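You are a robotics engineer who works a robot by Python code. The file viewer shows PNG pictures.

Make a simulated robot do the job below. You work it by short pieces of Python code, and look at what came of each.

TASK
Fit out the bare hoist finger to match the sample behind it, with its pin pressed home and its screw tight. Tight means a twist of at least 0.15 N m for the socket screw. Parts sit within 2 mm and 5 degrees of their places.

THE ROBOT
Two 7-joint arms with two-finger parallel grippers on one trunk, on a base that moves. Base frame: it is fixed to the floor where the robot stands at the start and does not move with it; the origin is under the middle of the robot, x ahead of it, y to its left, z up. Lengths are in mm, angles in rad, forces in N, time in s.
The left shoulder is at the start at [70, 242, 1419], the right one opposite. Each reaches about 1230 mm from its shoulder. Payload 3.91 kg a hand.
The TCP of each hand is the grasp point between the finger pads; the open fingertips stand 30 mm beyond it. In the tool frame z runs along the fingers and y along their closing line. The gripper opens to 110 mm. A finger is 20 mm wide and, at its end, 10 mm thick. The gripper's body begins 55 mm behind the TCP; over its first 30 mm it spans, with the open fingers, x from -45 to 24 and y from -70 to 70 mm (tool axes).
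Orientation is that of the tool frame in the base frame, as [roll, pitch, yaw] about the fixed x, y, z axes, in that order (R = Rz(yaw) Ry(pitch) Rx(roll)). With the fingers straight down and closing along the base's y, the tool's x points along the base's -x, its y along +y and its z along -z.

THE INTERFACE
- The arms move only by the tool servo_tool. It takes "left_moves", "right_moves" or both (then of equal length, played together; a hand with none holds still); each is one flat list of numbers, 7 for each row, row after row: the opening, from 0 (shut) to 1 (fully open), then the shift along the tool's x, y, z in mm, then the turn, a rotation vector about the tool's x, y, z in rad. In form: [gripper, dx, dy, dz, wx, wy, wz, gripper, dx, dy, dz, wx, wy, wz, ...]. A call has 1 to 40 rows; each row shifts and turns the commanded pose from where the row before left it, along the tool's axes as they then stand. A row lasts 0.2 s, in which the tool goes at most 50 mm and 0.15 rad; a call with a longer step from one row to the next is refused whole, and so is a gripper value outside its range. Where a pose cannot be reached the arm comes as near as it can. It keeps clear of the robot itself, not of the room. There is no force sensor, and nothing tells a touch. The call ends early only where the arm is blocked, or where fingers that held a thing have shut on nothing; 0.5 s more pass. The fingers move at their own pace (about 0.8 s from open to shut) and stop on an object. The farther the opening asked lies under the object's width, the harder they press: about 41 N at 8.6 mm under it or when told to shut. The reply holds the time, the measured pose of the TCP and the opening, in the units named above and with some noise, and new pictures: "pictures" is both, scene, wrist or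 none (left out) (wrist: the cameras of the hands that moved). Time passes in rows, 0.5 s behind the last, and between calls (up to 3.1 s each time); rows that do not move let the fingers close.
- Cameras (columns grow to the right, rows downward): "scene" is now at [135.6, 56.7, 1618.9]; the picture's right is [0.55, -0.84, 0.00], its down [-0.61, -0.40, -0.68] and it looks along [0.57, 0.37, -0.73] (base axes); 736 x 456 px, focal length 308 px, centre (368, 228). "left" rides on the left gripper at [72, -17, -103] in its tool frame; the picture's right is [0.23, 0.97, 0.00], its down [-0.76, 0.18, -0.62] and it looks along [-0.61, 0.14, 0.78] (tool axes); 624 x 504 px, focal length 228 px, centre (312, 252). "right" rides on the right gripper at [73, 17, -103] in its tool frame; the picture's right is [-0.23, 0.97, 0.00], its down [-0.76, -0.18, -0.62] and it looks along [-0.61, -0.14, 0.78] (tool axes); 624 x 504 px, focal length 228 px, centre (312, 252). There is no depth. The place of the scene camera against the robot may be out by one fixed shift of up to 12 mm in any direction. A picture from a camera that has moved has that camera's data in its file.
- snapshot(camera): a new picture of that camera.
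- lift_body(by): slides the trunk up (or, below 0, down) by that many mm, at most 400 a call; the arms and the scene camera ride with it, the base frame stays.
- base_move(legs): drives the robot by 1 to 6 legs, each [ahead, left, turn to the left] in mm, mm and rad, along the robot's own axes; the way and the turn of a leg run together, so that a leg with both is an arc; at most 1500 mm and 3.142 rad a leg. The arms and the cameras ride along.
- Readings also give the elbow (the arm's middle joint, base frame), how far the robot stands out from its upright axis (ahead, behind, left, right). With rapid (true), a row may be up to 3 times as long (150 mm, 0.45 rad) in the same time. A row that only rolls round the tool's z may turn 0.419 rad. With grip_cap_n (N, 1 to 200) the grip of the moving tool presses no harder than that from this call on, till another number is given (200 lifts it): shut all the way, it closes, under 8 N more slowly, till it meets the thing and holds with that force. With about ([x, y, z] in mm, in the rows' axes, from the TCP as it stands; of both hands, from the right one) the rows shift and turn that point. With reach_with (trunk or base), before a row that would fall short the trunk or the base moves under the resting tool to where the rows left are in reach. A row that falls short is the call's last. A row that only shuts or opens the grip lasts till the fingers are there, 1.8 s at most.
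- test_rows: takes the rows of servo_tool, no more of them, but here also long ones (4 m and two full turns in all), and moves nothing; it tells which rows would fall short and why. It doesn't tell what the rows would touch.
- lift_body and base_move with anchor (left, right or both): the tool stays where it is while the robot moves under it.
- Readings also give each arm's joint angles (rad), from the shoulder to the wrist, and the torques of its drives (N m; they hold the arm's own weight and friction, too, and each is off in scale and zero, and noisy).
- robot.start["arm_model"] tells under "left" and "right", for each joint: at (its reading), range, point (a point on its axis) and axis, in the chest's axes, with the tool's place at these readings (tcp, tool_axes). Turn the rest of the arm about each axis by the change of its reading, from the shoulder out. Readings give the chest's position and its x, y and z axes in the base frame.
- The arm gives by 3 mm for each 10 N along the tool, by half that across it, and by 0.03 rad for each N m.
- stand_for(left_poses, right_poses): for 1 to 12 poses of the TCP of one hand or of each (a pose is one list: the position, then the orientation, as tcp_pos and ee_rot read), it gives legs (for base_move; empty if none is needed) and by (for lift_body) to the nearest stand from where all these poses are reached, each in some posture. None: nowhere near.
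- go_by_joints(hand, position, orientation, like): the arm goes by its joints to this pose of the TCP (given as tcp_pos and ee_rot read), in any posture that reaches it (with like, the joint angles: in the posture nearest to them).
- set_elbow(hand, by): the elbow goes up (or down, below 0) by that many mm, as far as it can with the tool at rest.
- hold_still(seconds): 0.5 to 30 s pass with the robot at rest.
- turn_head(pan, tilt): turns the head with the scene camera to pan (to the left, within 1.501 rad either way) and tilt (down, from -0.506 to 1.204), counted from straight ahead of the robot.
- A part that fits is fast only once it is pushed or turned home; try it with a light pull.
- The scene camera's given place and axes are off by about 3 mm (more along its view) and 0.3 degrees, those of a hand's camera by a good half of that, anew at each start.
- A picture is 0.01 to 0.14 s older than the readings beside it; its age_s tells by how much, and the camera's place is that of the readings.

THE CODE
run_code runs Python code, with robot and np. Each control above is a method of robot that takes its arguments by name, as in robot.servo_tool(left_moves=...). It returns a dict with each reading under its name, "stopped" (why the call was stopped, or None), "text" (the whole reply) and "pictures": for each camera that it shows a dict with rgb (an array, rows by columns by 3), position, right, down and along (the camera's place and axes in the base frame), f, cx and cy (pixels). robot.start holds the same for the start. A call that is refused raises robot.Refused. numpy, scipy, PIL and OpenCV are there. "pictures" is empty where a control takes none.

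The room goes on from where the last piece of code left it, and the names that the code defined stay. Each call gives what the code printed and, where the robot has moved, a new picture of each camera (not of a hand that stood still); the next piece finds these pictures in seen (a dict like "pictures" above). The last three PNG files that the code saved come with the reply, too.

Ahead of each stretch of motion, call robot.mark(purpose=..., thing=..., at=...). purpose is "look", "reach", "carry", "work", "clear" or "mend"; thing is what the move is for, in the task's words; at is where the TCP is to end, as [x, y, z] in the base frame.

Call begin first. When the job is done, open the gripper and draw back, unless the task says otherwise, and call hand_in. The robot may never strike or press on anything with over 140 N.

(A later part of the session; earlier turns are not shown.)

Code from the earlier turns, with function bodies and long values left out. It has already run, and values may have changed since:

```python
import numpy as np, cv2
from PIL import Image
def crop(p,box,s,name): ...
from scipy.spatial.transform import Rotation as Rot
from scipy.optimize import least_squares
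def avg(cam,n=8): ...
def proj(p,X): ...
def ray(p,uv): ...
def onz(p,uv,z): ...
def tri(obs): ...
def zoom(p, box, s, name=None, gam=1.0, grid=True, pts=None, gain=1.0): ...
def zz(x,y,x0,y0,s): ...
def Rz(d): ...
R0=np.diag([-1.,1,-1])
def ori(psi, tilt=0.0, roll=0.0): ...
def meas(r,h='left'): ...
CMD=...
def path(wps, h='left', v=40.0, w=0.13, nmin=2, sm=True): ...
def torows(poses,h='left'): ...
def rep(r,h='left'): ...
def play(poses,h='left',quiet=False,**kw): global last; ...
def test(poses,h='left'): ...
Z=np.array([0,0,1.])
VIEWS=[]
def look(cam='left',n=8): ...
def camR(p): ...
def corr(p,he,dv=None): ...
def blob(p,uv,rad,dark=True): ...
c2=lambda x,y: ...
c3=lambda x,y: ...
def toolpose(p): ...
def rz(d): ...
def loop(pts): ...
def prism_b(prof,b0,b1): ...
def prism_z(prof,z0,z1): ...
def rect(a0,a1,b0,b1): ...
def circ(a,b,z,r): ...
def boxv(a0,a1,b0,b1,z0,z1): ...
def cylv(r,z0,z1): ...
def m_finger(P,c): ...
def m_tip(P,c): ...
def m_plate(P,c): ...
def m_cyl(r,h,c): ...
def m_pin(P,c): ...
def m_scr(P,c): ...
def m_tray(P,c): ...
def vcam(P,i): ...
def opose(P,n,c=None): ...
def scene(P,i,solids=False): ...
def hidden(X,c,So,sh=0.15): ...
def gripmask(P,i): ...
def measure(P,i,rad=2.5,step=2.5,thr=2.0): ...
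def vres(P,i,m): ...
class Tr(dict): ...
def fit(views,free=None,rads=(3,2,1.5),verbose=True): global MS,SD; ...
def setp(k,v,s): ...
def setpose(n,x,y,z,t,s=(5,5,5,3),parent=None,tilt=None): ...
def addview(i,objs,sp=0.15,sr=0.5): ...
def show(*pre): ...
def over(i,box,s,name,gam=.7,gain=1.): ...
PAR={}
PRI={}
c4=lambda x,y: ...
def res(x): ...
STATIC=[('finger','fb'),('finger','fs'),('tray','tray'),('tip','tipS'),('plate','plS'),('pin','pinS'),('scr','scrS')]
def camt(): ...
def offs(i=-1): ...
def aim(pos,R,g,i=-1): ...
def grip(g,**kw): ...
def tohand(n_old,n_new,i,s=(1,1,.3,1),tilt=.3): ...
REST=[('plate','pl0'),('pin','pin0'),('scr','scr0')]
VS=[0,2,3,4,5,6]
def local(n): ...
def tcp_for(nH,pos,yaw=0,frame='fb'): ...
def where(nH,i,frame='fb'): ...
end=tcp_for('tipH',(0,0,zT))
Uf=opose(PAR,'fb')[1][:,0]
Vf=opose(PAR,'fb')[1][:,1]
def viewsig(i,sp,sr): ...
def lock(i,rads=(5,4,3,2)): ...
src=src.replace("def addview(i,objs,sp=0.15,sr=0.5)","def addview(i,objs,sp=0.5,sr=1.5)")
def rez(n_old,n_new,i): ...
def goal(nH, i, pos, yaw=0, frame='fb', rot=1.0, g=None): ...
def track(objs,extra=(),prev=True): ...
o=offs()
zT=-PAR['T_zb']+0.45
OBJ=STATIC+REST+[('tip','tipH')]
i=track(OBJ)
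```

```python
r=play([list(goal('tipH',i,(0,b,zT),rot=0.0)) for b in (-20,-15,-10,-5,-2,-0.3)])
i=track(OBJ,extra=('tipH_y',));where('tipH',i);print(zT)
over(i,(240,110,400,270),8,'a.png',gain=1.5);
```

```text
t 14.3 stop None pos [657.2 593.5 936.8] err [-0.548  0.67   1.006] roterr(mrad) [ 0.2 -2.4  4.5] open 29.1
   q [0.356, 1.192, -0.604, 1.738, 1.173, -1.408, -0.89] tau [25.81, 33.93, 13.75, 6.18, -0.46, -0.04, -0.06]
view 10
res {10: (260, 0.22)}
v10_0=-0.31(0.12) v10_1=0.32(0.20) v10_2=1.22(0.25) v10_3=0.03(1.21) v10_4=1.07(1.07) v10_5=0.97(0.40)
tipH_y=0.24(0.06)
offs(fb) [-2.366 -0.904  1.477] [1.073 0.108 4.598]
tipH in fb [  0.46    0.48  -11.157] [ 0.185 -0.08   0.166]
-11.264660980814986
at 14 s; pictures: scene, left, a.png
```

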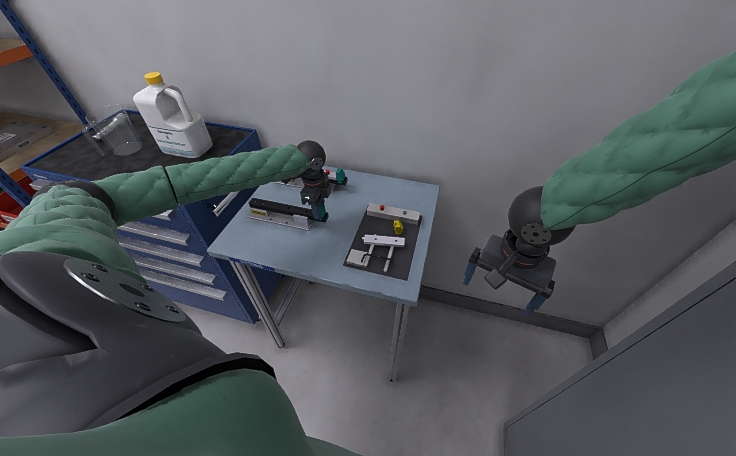

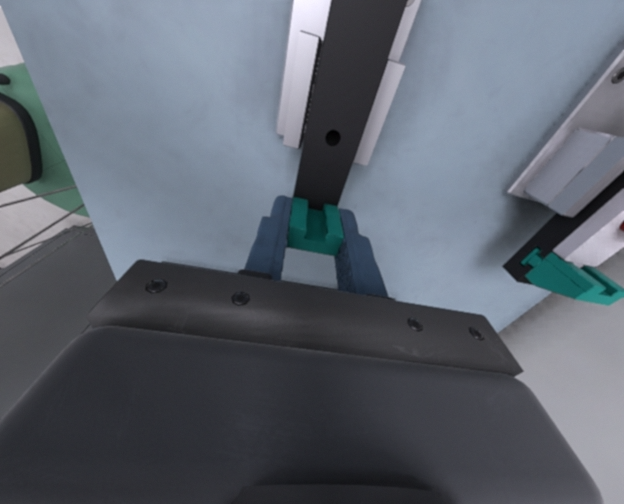

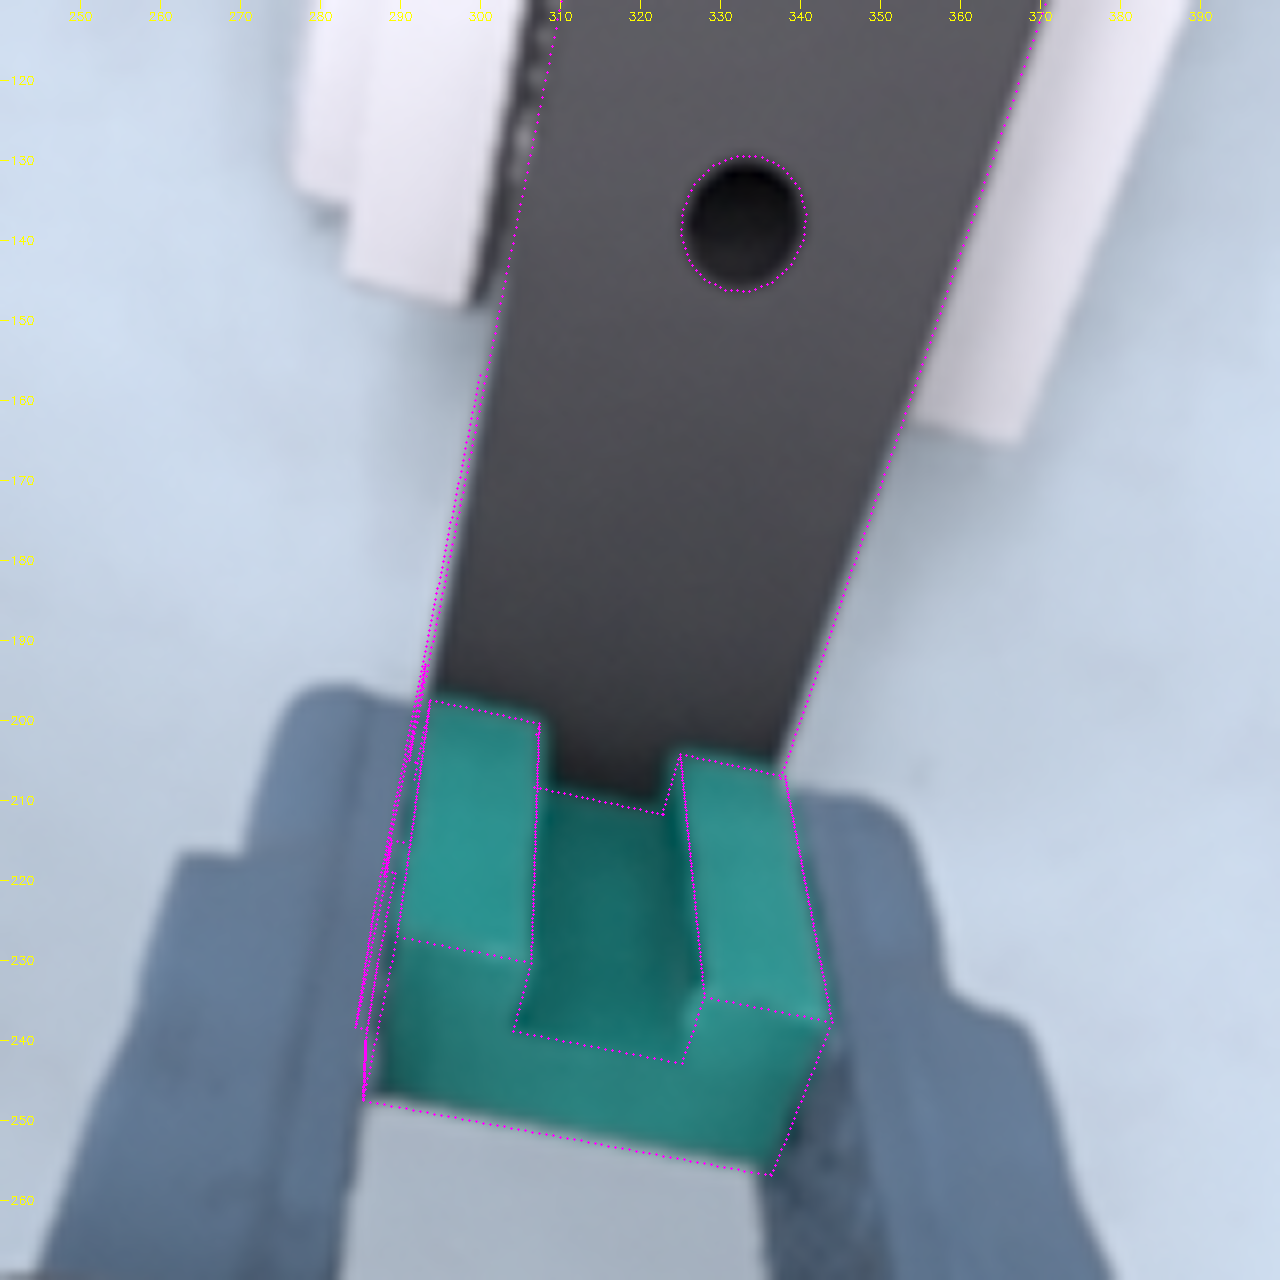

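```python
VS+=[8,9,10]
for j in (8,9,10): viewsig(j,.5,1.5)
c0=CMD['left']
def aim(pos,R,g,d=np.array([-1.7,1.2,1.7])): return (np.array(pos,float)-d,R,g)
t,R=opose(PAR,'pl0');psiP=PAR['tray_t']+PAR['pl0_t']-180
GP=t+R@np.array([-26,0,32.]);print(GP,psiP)
robot.mark(purpose='clear',thing='teal tip',at=(c0[0]+45*Z).round().tolist())
r=play([[c0[0],c0[1],.45]]+[[c0[0]+h*Z,c0[1],.45] for h in (10,28,46)])
setpose('tip1',0.3,0.45,-11.7,0,s=(1,1,.3,1),parent='fb')
i=track(STATIC+REST+[('tip','tip1')],extra=('tip1',),prev=False);VS.append(i);viewsig(i,.5,1.5)
robot.mark(purpose='reach',thing='white plate',at=GP.round().tolist())
r=play(path([(CMD['left'][0]+50*Uf-8*Vf+2*Z,CMD['left'][1],.45),aim(GP+45*Z-25*Uf,ori(psiP),.45),aim(GP+18*Z,ori(psiP),.45)]))
i=track(STATIC+REST+[('tip','tip1')],prev=False);VS.append(i);viewsig(i,.5,1.5)
fit(VS,rads=(1.5,1.2));show('he','P_','pl0','tip1','v%d'%i)
c=vcam(PAR,i);t,R=opose(PAR,'pl0');print('tcp in plate',R.T@(c['tp']-t),np.degrees(Rot.from_matrix(R.T@c['tR']@R0@rz(180)).as_rotvec()))
over(i,(0,0,624,330),2,'a.png');
```

```text
[699.032 372.723 897.411] -63.54625980569058
t 15.8 stop None pos [655.4 593.1 984.2] err [-2.348  0.27   2.406] roterr(mrad) [-0.8 -2.7  6.5] open 49.0
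   q [0.38, 1.227, -0.579, 1.784, 1.215, -1.459, -0.874] tau [23.99, 35.22, 14.38, 5.84, -0.41, 0.07, -0.13]
view 11
res {11: (254, 0.14)}
v11_0=-0.71(0.16) v11_1=-0.69(0.17) v11_2=0.32(0.17) v11_3=-1.08(0.73) v11_4=-0.56(0.86) v11_5=-0.15(0.38)
tip1_x=0.34(0.18) tip1_y=0.13(0.13) tip1_z=-11.62(0.28) tip1_t=0.32(0.49)
offs(fb) [-2.28  -0.594  1.516] [1.02  0.934 5.396]
t 17.9 stop None pos [698.8 372.2 915.3] err [-1.932  0.677  1.589] roterr(mrad) [-0.3  2.8 -0.5] open 49.0
   q [0.501, 0.873, -0.726, 1.81, 0.956, -1.618, -0.471] tau [32.51, 21.28, 11.71, 9.44, -0.56, -0.02, -0.09]
view 12
res {12: (304, 0.08)}
v12_0=0.23(0.09) v12_1=-0.03(0.11) v12_2=-0.19(0.05) v12_3=0.18(0.63) v12_4=0.11(0.48) v12_5=-0.14(0.24)
offs(fb) [-1.611 -1.226  2.668] [-2.596  0.701 -0.749]
res {0: (412, 0.08), 2: (553, 0.15), 3: (659, 0.08), 4: (374, 0.1), 5: (409, 0.11), 6: (396, 0.11), 7: (195, 0.1), 8: (201, 0.12), 9: (221, 0.13), 10: (261, 0.16), 11: (256, 0.12), 12: (312, 0.08)}
he0=-0.72(0.30) he1=-0.45(0.26) he2=-0.66(0.31) he3=3.94(0.57) he4=-1.11(0.94) he5=-1.02(1.02)
P_w=15.03(0.02) P_t=10.02(0.03) P_a1=37.18(0.04) P_a0=-89.95(0.11) P_g=4.45(0.04) P_gl=6.22(0.04) P_tz=-0.02(0.07) P_rp=4.31(0.03) P_rs=4.46(0.05)
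pl0_x=75.25(0.06) pl0_y=-169.16(0.07) pl0_z=12.88(0.10) pl0_t=189.16(0.03)
tip1_x=0.32(0.19) tip1_y=0.07(0.14) tip1_z=-11.63(0.29) tip1_t=0.23(0.51)
v12_0=0.24(0.25) v12_1=0.03(0.20) v12_2=-0.30(0.18) v12_3=0.19(0.77) v12_4=0.06(0.68) v12_5=-0.06(0.57)
tcp in plate [-26.023  -0.557  50.22 ] [ 0.138 -0.075  0.009]
at 18 s; pictures: scene, left, a.png
```

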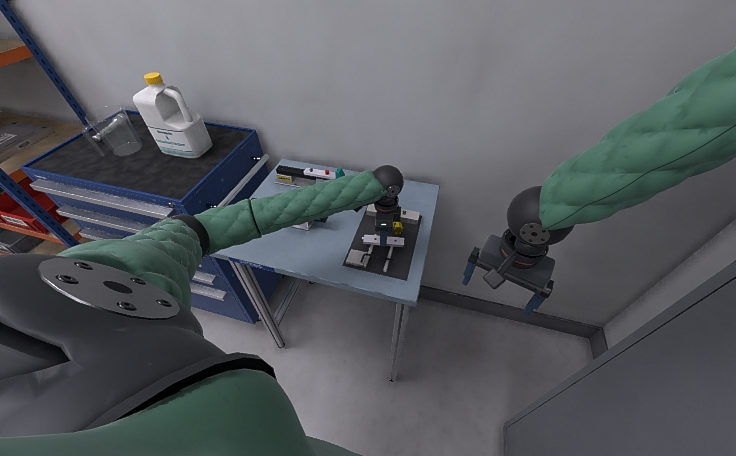

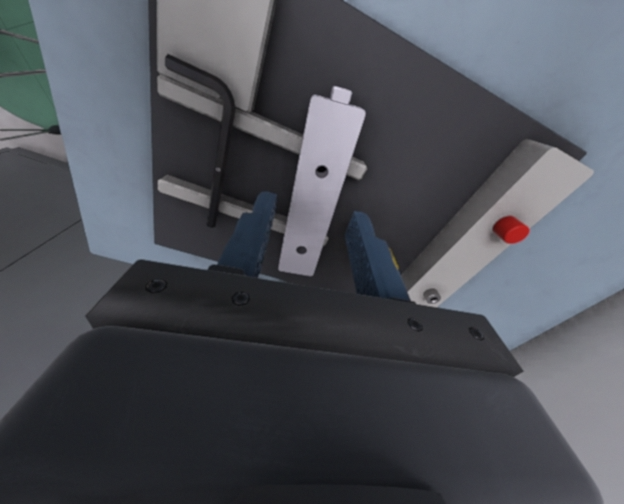

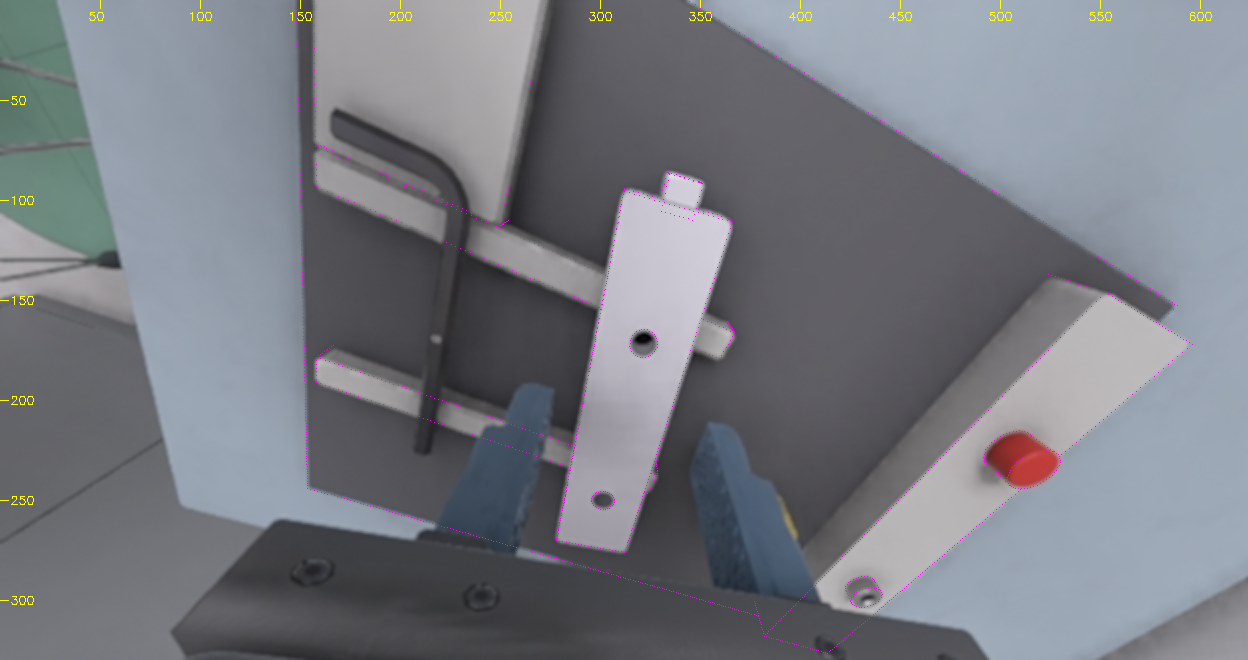

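```python
a=np.hstack([zoom(VIEWS[3],(185,170,245,240),10,gam=.6),zoom(VIEWS[3],(375,210,435,280),10,gam=.6)])
b=np.hstack([zoom(VIEWS[2],(185,170,245,240),10,gam=.6),zoom(VIEWS[2],(375,210,435,280),10,gam=.6)])
Image.fromarray(np.vstack([a,b])).save('a.png')
zoom(VIEWS[11],(235,150,395,290),8,'b.png',gam=.6)
zoom(VIEWS[12],(410,275,455,315),24,'c.png',gam=1);
```

```text
at 18 s; pictures: a.png, b.png, c.png
```

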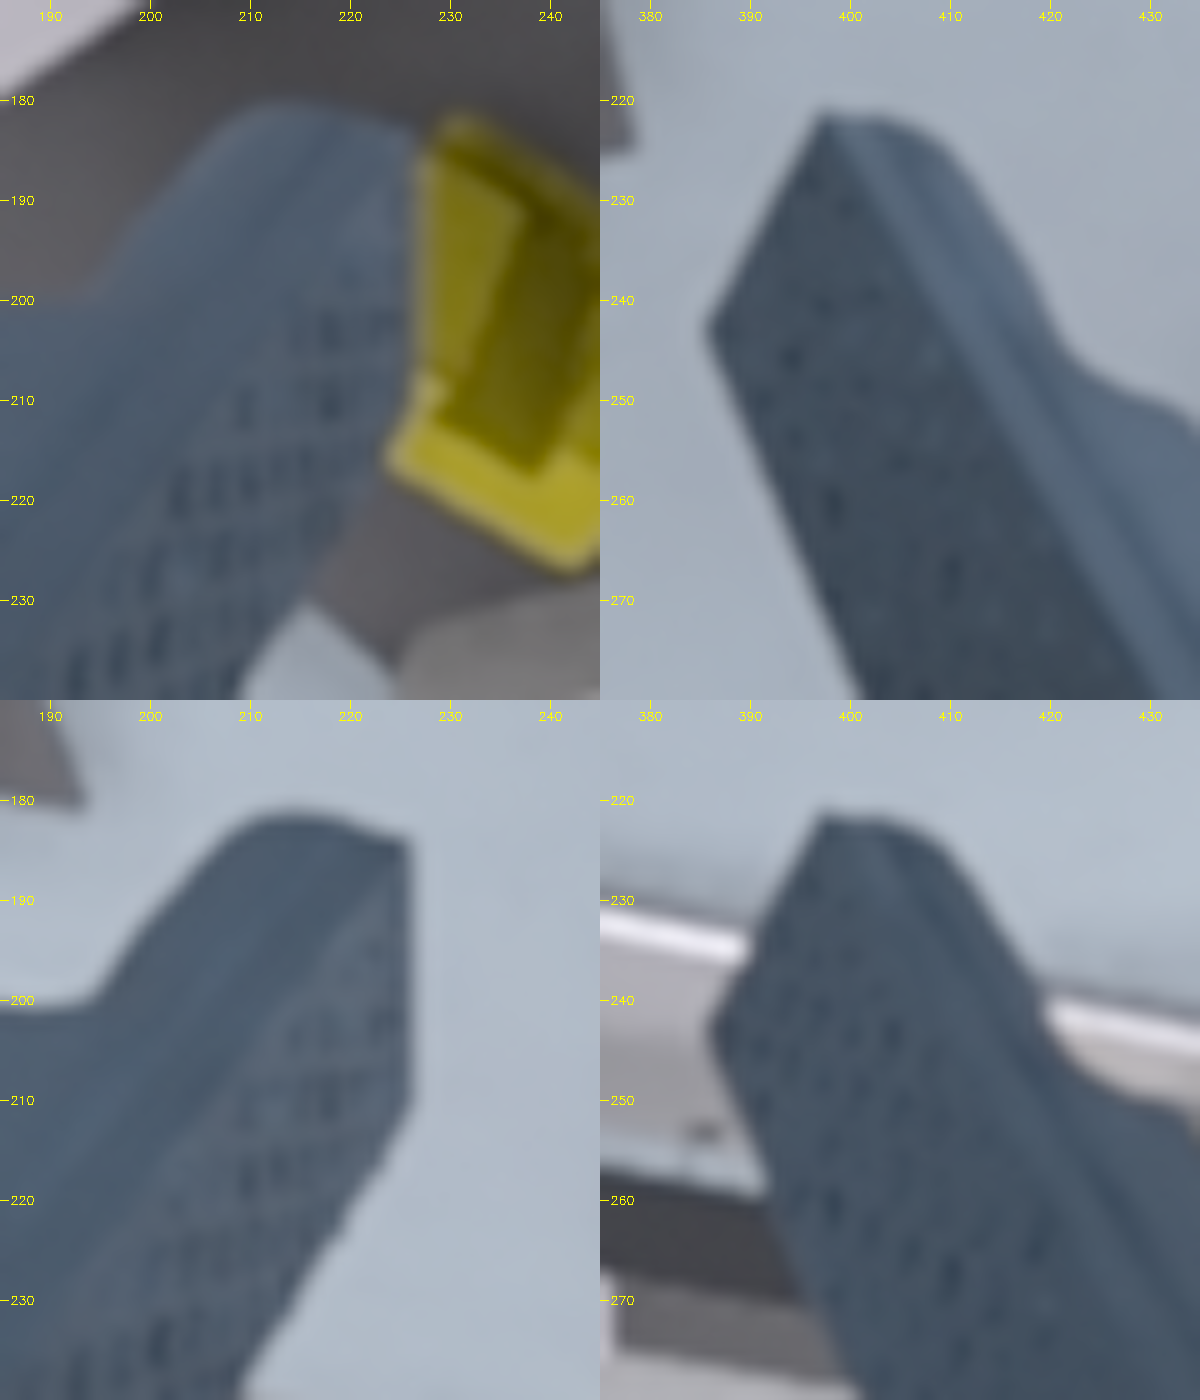

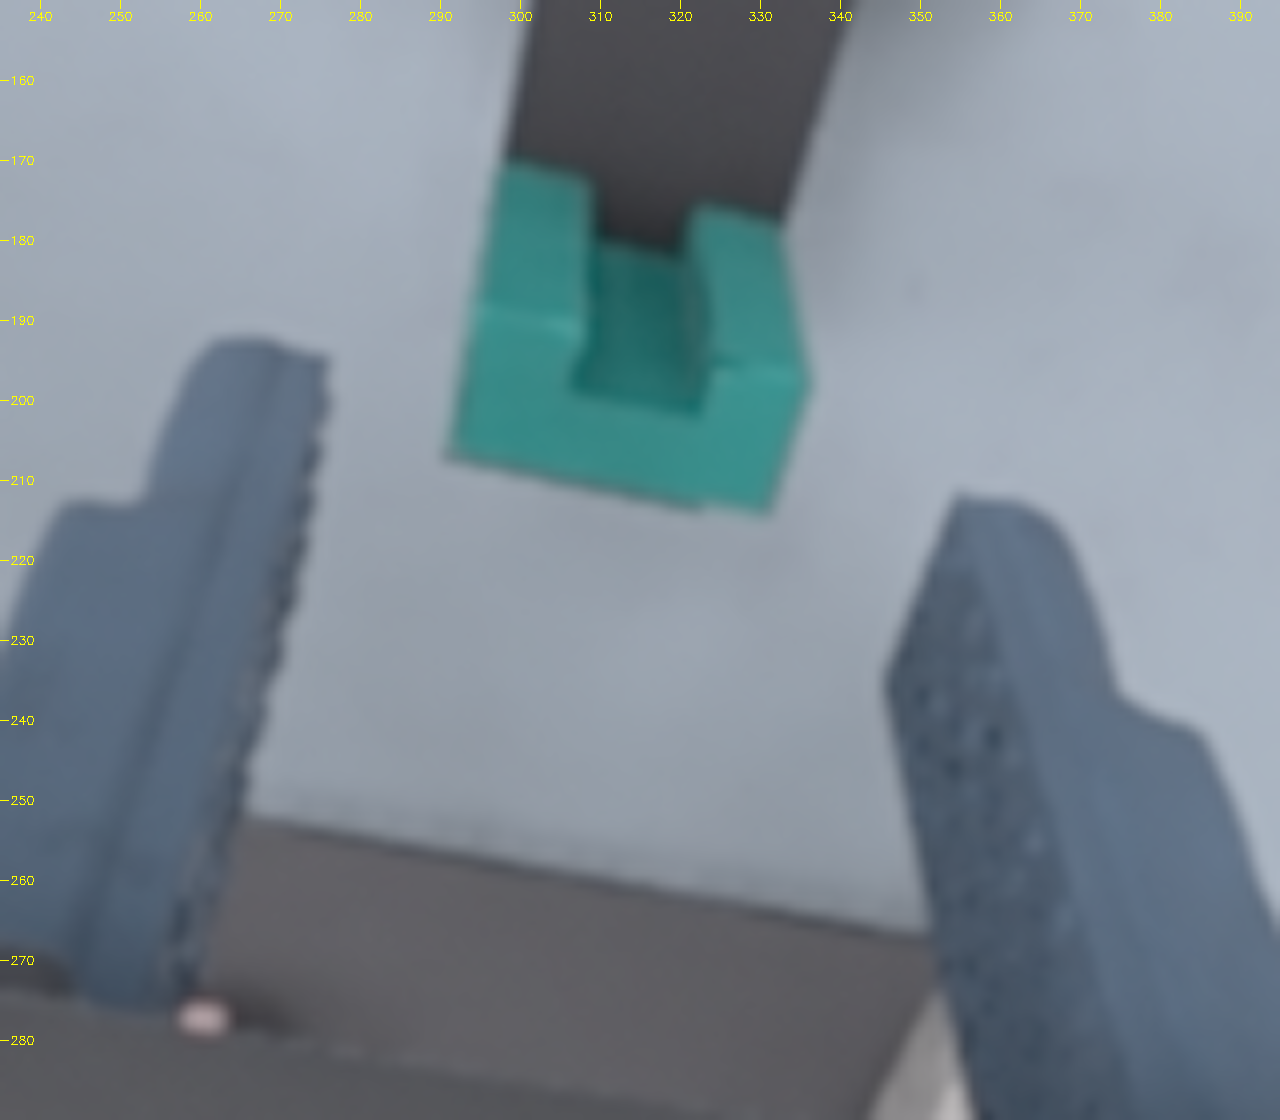

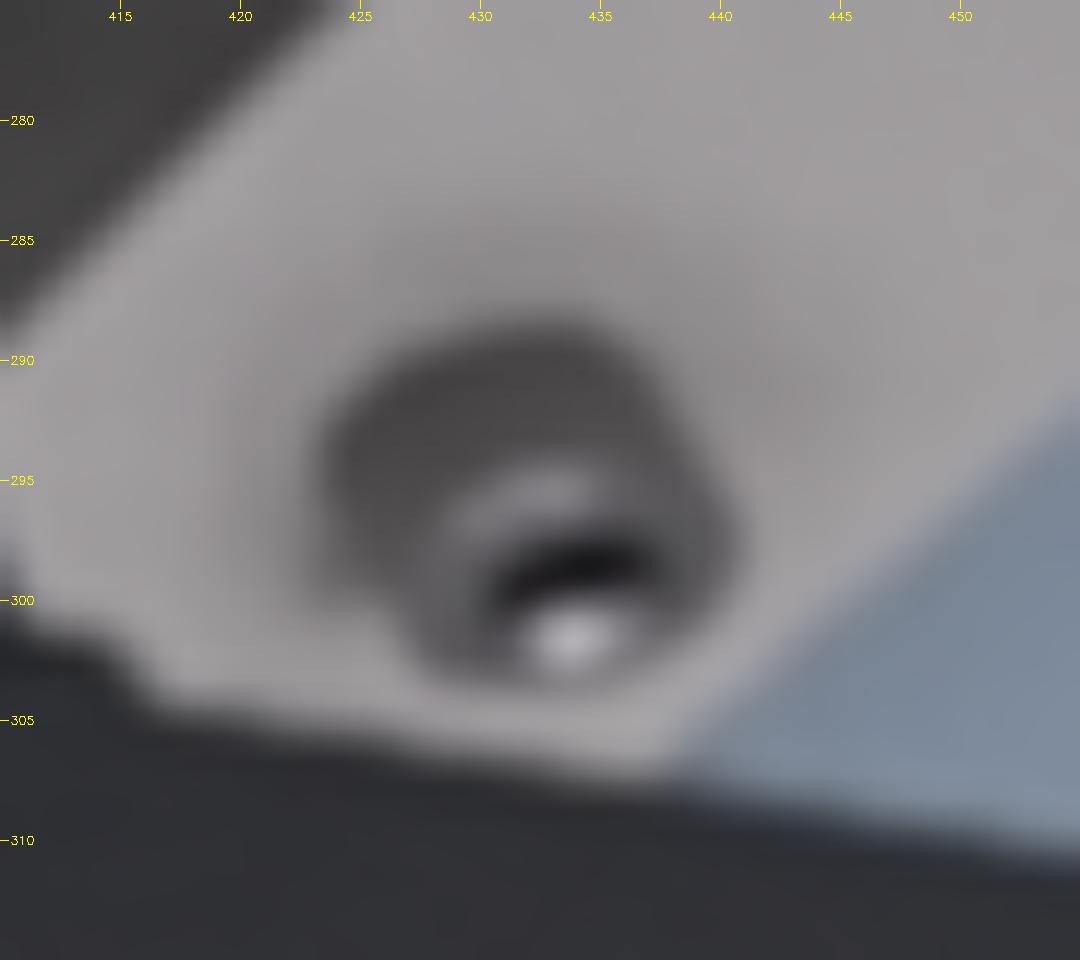

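```python
PADS=[(110.1,-1,1,(226.7,183.0)),(110.1,-1,-1,(226.9,210.8)),(110.1,1,1,(396.8,220.4)),(110.1,1,-1,(385.0,243.0)),(49.0,-1,1,(276.8,194.0)),(49.0,1,1,(354.3,210.9)),(49.0,1,-1,(345.0,235.6))]
def padfit():
    c=vcam(PAR,12)
    def f(x): return np.concatenate([proj(c,c['tp']+c['tR']@np.array([x[0]+sx*x[3],x[1]+sy*(o/2+x[4]),x[2]]))-uv for o,sy,sx,uv in PADS])
    s=least_squares(f,[0,0,30,10,0]);print('pad dx,dy,z,halfw,gap',s.x,'rms',np.std(s.fun));return s.x
PF=padfit();camt();
```

```text
pad dx,dy,z,halfw,gap [-0.833  0.113 31.303  9.816  1.209] rms 0.31435107906132687
camT [  72.669  -16.079 -103.796] [1.04  0.789 0.725] rot [-1.049 -0.091 -0.07 ] [0.927 1.413 0.866] 12
at 18 s; pictures: none, as the robot has not moved
```

```python
def goalT(i,pos,R,g,rot=1.):
    c=vcam(PAR,i);cp,cR,cg=VIEWS[i]['cmd'];Q=Rot.from_rotvec(rot*Rot.from_matrix(R@c['tR'].T).as_rotvec()).as_matrix()
    return (np.array(pos,float)+Q@(cp-c['tp']),Q@cR,g)
t,R=opose(PAR,'pl0')
ps=path([goalT(12,t+R@np.array([-26,0,33.2]),ori(psiP),.36,rot=0)],v=10)
r=play(ps+[[ps[-1][0],ps[-1][1],0]])
PS=[('pin','pin0'),('scr','scr0')]
setpose('pl0b',PAR['pl0_x'],PAR['pl0_y'],PAR['pl0_z'],PAR['pl0_t'],s=(1,1,.1,1),parent='tray')
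i=track(STATIC+PS+[('tip','tip1'),('plate','pl0b')],extra=('pl0b',));VS.append(i);viewsig(i,.5,1.5)
tohand('pl0b','plH',i,s=(.3,.3,.2,.3),tilt=.3)
over(i,(0,0,624,330),2,'a.png');
```

```text
t 19.4 stop None pos [698.2 372.9 898.7] err [-2.023  1.604  2.009] roterr(mrad) [ 5.2 -3.7  1.5] open 29.0
   q [0.487, 0.866, -0.733, 1.791, 0.939, -1.592, -0.476] tau [32.54, 21.83, 12.07, 9.67, -0.49, -0.06, -0.02]
view 13
res {13: (293, 0.08)}
v13_0=-0.62(0.10) v13_1=0.07(0.09) v13_2=-0.44(0.06) v13_3=-0.22(0.59) v13_4=-0.92(0.53) v13_5=-0.76(0.21)
pl0b_x=75.08(0.06) pl0b_y=-168.69(0.06) pl0b_z=12.85(0.09) pl0b_t=189.31(0.06)
offs(fb) [-2.405 -0.064  2.286] [1.529 0.976 3.963]
plH_x=-25.17(0.00) plH_y=-0.03(0.00) plH_z=-32.79(0.00) plH_t=179.91(0.00) plH_rx=0.14(0.00) plH_ry=0.01(0.00)
at 19 s; pictures: scene, left, a.png
```

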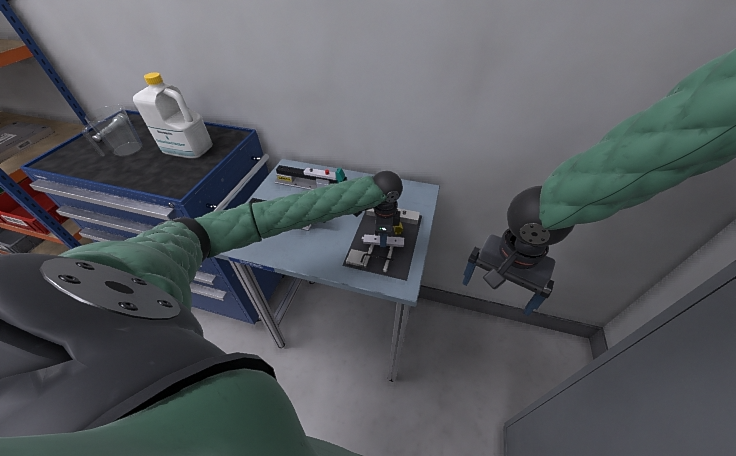

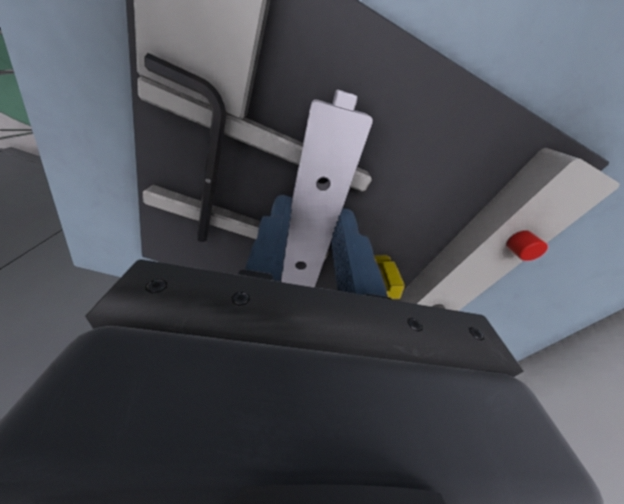

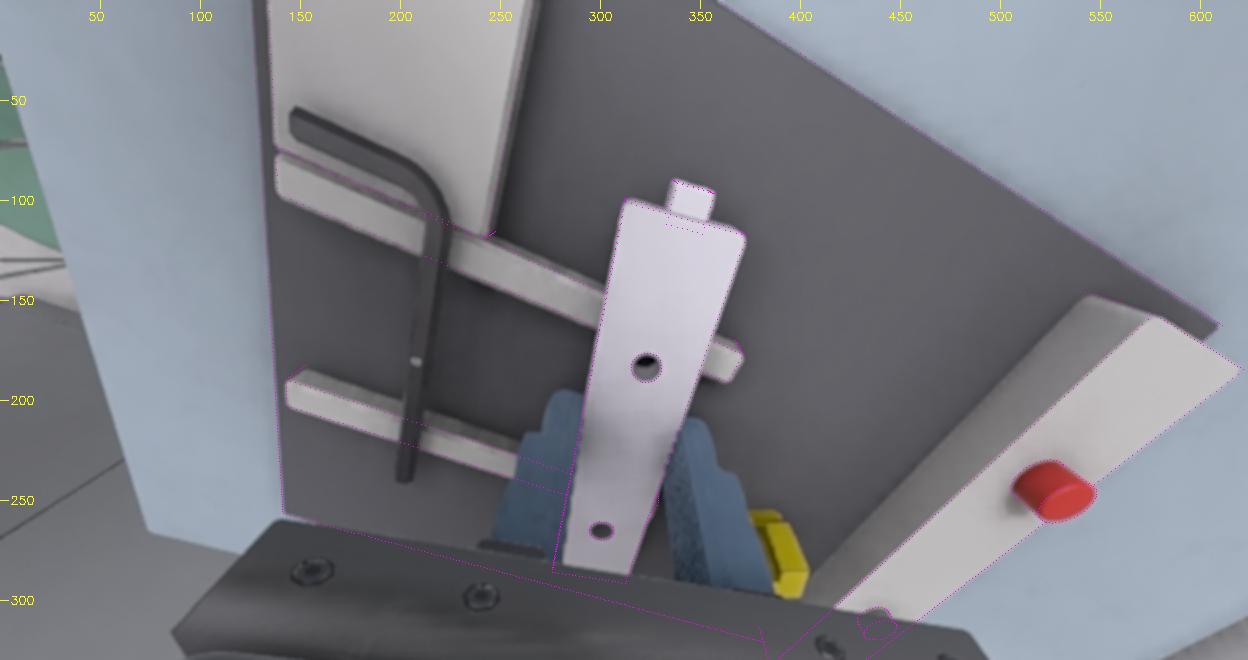

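```python
tf,Rf=opose(PAR,'fb');FB=lambda a,b,z:tf+Rf@np.array([a,b,z],float)
c0=CMD['left'];print(Rf.T@(c0[0]-tf))
endP=tcp_for('plH',(-50,0,0))
ps=path([(c0[0]+22*Z,c0[1],0),aim(FB(195,-25,50),ori(psiP+14),0),aim(FB(105,-20,86),ori(psiP+65),0),aim(FB(-50,-4,88),ori(psiP+150),0),aim(*tcp_for('plH',(-65,0,40)),0),aim(*tcp_for('plH',(-62,0,9)),0)],v=28,w=.14)
print(len(ps));rr=test(ps)
robot.mark(purpose='carry',thing='white plate',at=endP[0].round().tolist())
r=play(ps)
OBJ=STATIC+PS+[('tip','tip1'),('plate','plH')]
p=look();i=len(VIEWS)-1;addview(i,OBJ,3,3)
fit([i],free=lambda k:k.startswith('v%d_'%i),rads=(6,5,4,3,2,1.5));show('v%d_'%i);where('plH',i)
over(i,(0,0,624,330),2,'a.png');
```

```text
[224.485 -23.705  -9.227]
25
every row is in reach
t 25.0 stop None pos [630.2 676.3 947.6] err [-2.334  1.441  1.599] roterr(mrad) [-0.6  2.1  0.4] open 28.9
   q [0.054, 0.902, 0.054, 1.681, 0.908, -1.73, 1.925] tau [20.92, 36.0, 11.71, 10.29, -0.4, 0.0, -0.12]
view 14
res {14: (234, 0.2)}
v14_0=0.78(0.14) v14_1=-1.14(0.10) v14_2=-0.28(0.13) v14_3=0.81(0.77) v14_4=-2.04(1.10) v14_5=-0.15(0.37)
plH in fb [-62.276   0.083   8.691] [0.157 0.1   0.046]
at 25 s; pictures: scene, left, a.png
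```

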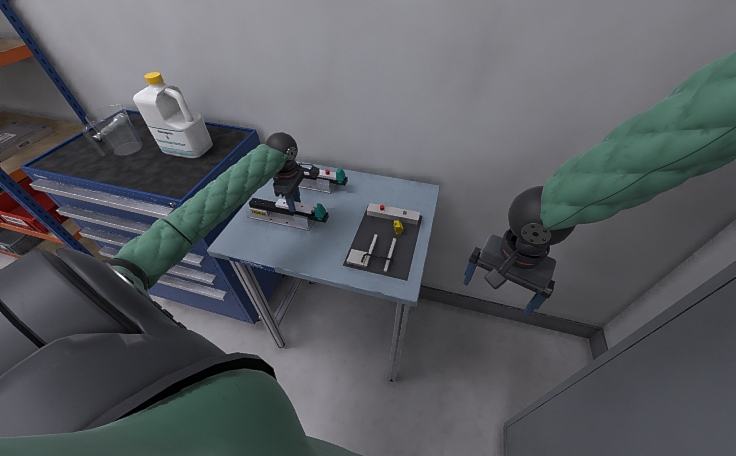

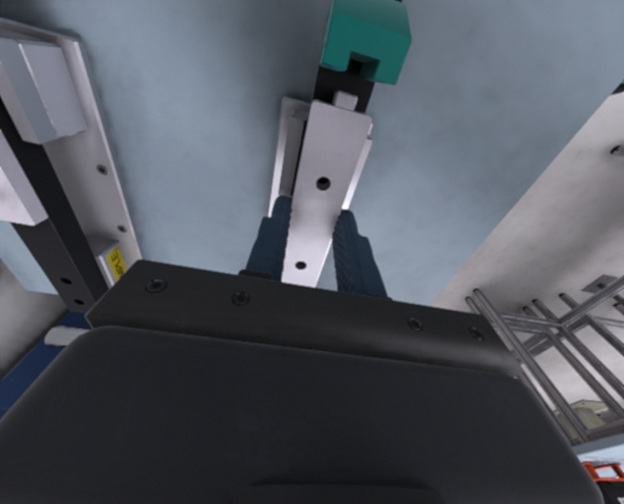

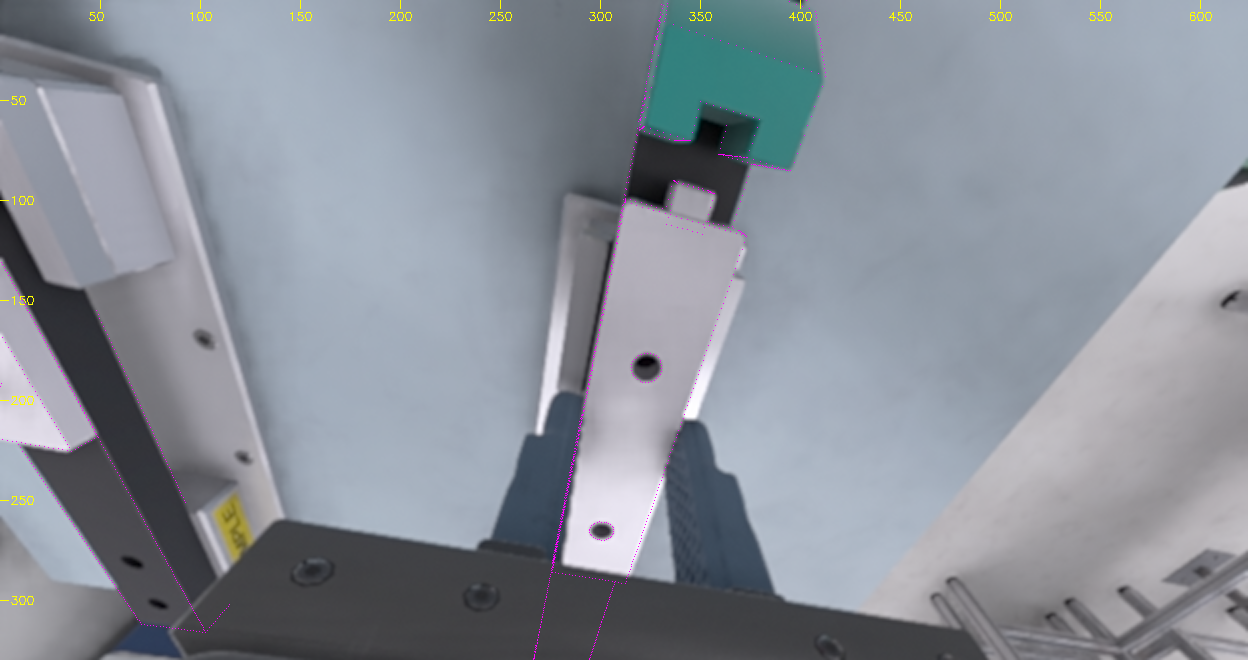

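```python
VS.append(i);viewsig(i,.5,1.5);setp('F_bk',300,0);fit(VS,rads=(2,1.5,1.2));show('he','plH','tip1','T_','v14','fb','fs');where('plH',i)
r=play([list(goal('plH',i,q,rot=.5)) for q in ((-59,0,6),(-55,0,3.5),(-51.5,0,2.2),(-50.2,0,2))])
i=track(OBJ);where('plH',i)
over(i,(280,20,430,210),7,'a.png',gain=1.3);
```

```text
res {0: (404, 0.08), 2: (526, 0.15), 3: (651, 0.08), 4: (376, 0.1), 5: (413, 0.12), 6: (398, 0.11), 7: (191, 0.09), 8: (197, 0.13), 9: (217, 0.15), 10: (258, 0.15), 11: (266, 0.12), 12: (311, 0.07), 13: (295, 0.08), 14: (205, 0.13)}
he0=-0.81(0.18) he1=-0.55(0.19) he2=-0.94(0.22) he3=3.71(0.52) he4=-0.45(0.85) he5=-2.13(0.95)
plH_x=-25.34(0.17) plH_y=-0.06(0.18) plH_z=-32.81(0.18) plH_t=179.80(0.10) plH_rx=0.18(0.29) plH_ry=0.13(0.17)
tip1_x=0.25(0.14) tip1_y=0.12(0.07) tip1_z=-11.51(0.21) tip1_t=0.65(0.19)
T_w=14.83(0.03) T_f=8.96(0.11) T_fh=5.26(0.12) T_n=4.52(0.20) T_zb=11.72(0.15) T_a0=-11.75(0.05) T_a1=13.74(0.08) T_zk=23.97(0.24) T_zt=46.36(0.13) T_a2=2.15(0.07) T_g=5.76(0.02) T_gd=5.84(0.05) T_fw=13.96(0.11)
v14_0=0.51(0.34) v14_1=-0.65(0.32) v14_2=-0.02(0.23) v14_3=-0.43(0.92) v14_4=-0.40(1.10) v14_5=0.20(0.76)
fb_x=656.28(0.20) fb_y=592.89(0.19) fb_z=906.10(0.28) fb_t=-72.75(0.07)
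fs_x=-0.19(0.11) fs_y=200.19(0.13) fs_z=-0.00(0.01) fs_t=0.20(0.06)
plH in fb [-62.349   0.041   8.749] [ 0.094  0.186 -0.116]
t 25.9 stop None pos [635.3 665.1 941.7] err [-0.784  1.806  2.487] roterr(mrad) [ 1.2  1.8 -0.6] open 28.9
   q [0.065, 0.89, 0.037, 1.682, 0.895, -1.73, 1.936] tau [21.55, 34.64, 11.57, 10.25, -0.5, 0.02, -0.07]
view 15
res {15: (251, 0.19)}
v15_0=-0.61(0.13) v15_1=0.56(0.07) v15_2=0.12(0.10) v15_3=1.70(0.52) v15_4=0.20(0.97) v15_5=-1.33(0.36)
offs(fb) [-2.288 -0.866  2.754] [ 1.328  2.211 -0.26 ]
plH in fb [-51.157   0.444   3.245] [ 0.095  0.256 -0.216]
at 26 s; pictures: scene, left, a.png
```

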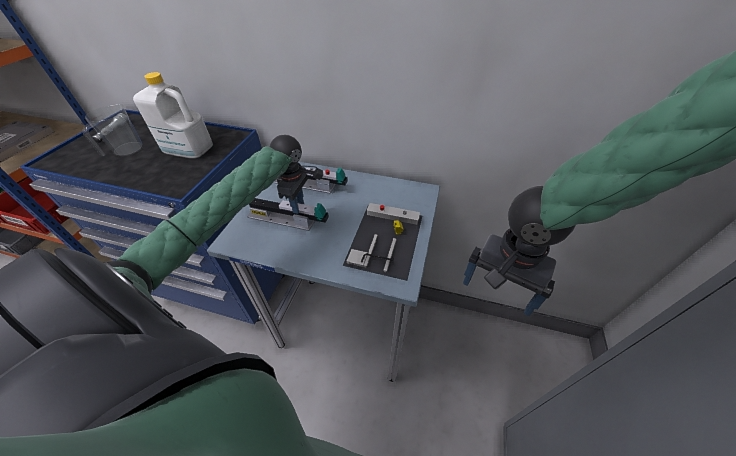

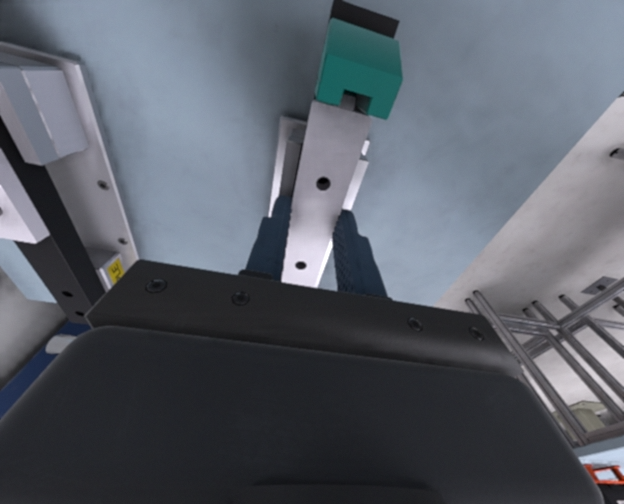

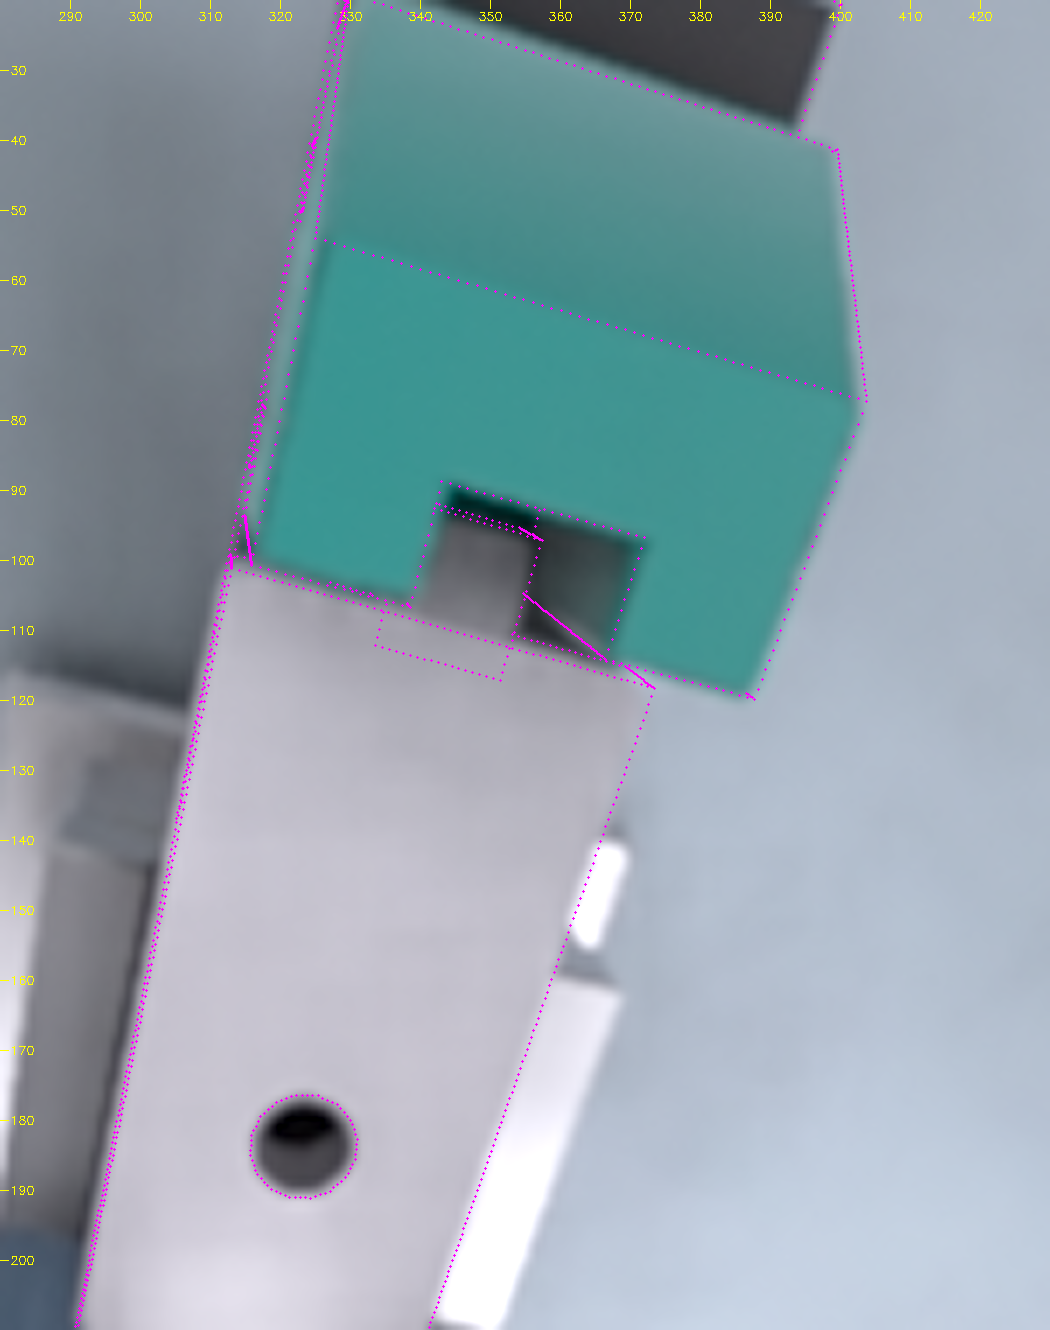

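```python
VS.append(i);viewsig(i,.5,1.5);fit(VS,rads=(1.5,1.2));where('plH',i)
r=play([list(goal('plH',i,q,rot=.8)) for q in ((-50.2,0,1.8),(-50,0,.8),(-50,0,0.1))])
i=track(OBJ);o=where('plH',i);print('screw hole b',o[0][1]-64*np.radians(o[1][2]))
```

```text
res {0: (405, 0.08), 2: (531, 0.14), 3: (650, 0.08), 4: (375, 0.1), 5: (412, 0.11), 6: (396, 0.11), 7: (185, 0.1), 8: (194, 0.12), 9: (219, 0.13), 10: (259, 0.15), 11: (263, 0.14), 12: (310, 0.08), 13: (293, 0.08), 14: (200, 0.14), 15: (267, 0.12)}
plH in fb [-51.063   0.438   3.315] [ 0.115  0.178 -0.13 ]
t 26.6 stop None pos [634.4 662.7 938.8] err [-1.565  0.476  2.859] roterr(mrad) [ 4.1  1.  -2.4] open 28.9
   q [0.061, 0.887, 0.035, 1.686, 0.892, -1.726, 1.939] tau [21.61, 34.36, 10.79, 10.05, -0.4, 0.04, -0.12]
view 16
res {16: (164, 0.18)}
v16_0=0.22(0.15) v16_1=-0.48(0.12) v16_2=0.53(0.15) v16_3=0.50(0.85) v16_4=2.25(1.19) v16_5=-3.20(0.46)
offs(fb) [-3.152 -1.674  2.454] [ 3.285  3.789 -1.926]
plH in fb [-49.886  -0.718   0.331] [-0.023  0.118 -0.239]
screw hole b -0.4513116071386827
at 27 s; pictures: scene, left
```

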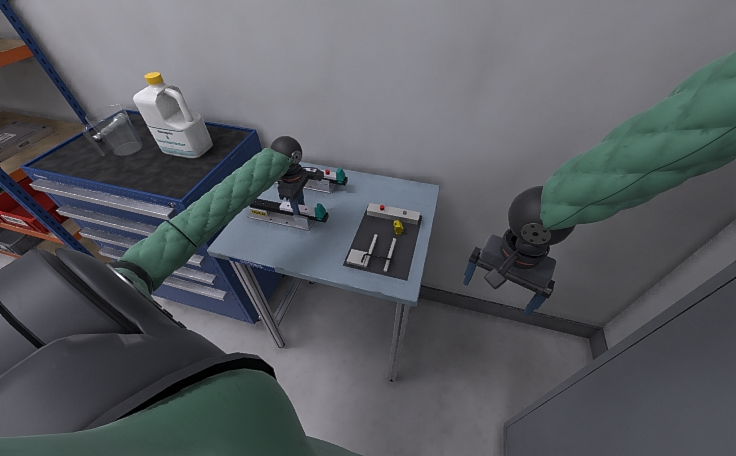

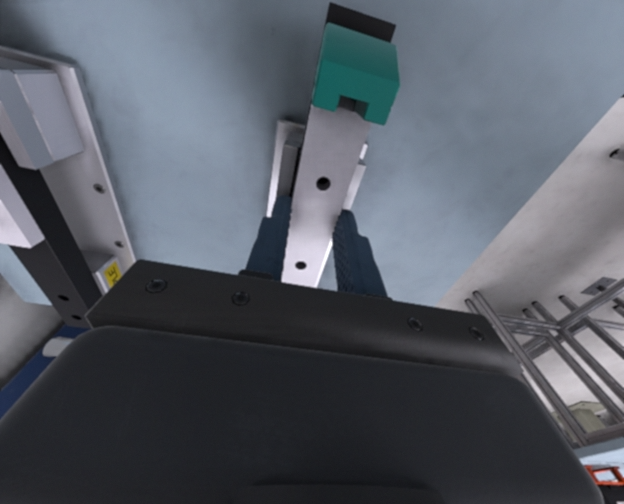

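```python
setpose('tip2',PAR['tip1_x'],PAR['tip1_y'],PAR['tip1_z'],PAR['tip1_t'],s=(.5,.5,.05,1),parent='fb')
VIEWS[i]['objs']=OBJ=STATIC+PS+[('tip','tip2'),('plate','plH')]
fit([i],free=lambda k:k.startswith(('v%d_'%i,'tip2')),rads=(2,1.5,1.2));show('tip1','tip2');o=where('plH',i);print('screw hole b',o[0][1]-64*np.radians(o[1][2]))
over(i,(280,0,430,200),7,'a.png',gain=1.3);
```

```text
res {16: (216, 0.12)}
tip1_x=0.29(0.07) tip1_y=0.04(0.05) tip1_z=-11.24(0.18) tip1_t=-0.12(0.10)
tip2_x=0.40(0.05) tip2_y=-0.22(0.07) tip2_z=-11.24(0.05) tip2_t=0.36(0.16)
plH in fb [-49.092  -1.019   0.389] [ 0.056  0.147 -0.12 ]
screw hole b -0.8847486862172258
at 27 s; pictures: a.png
```

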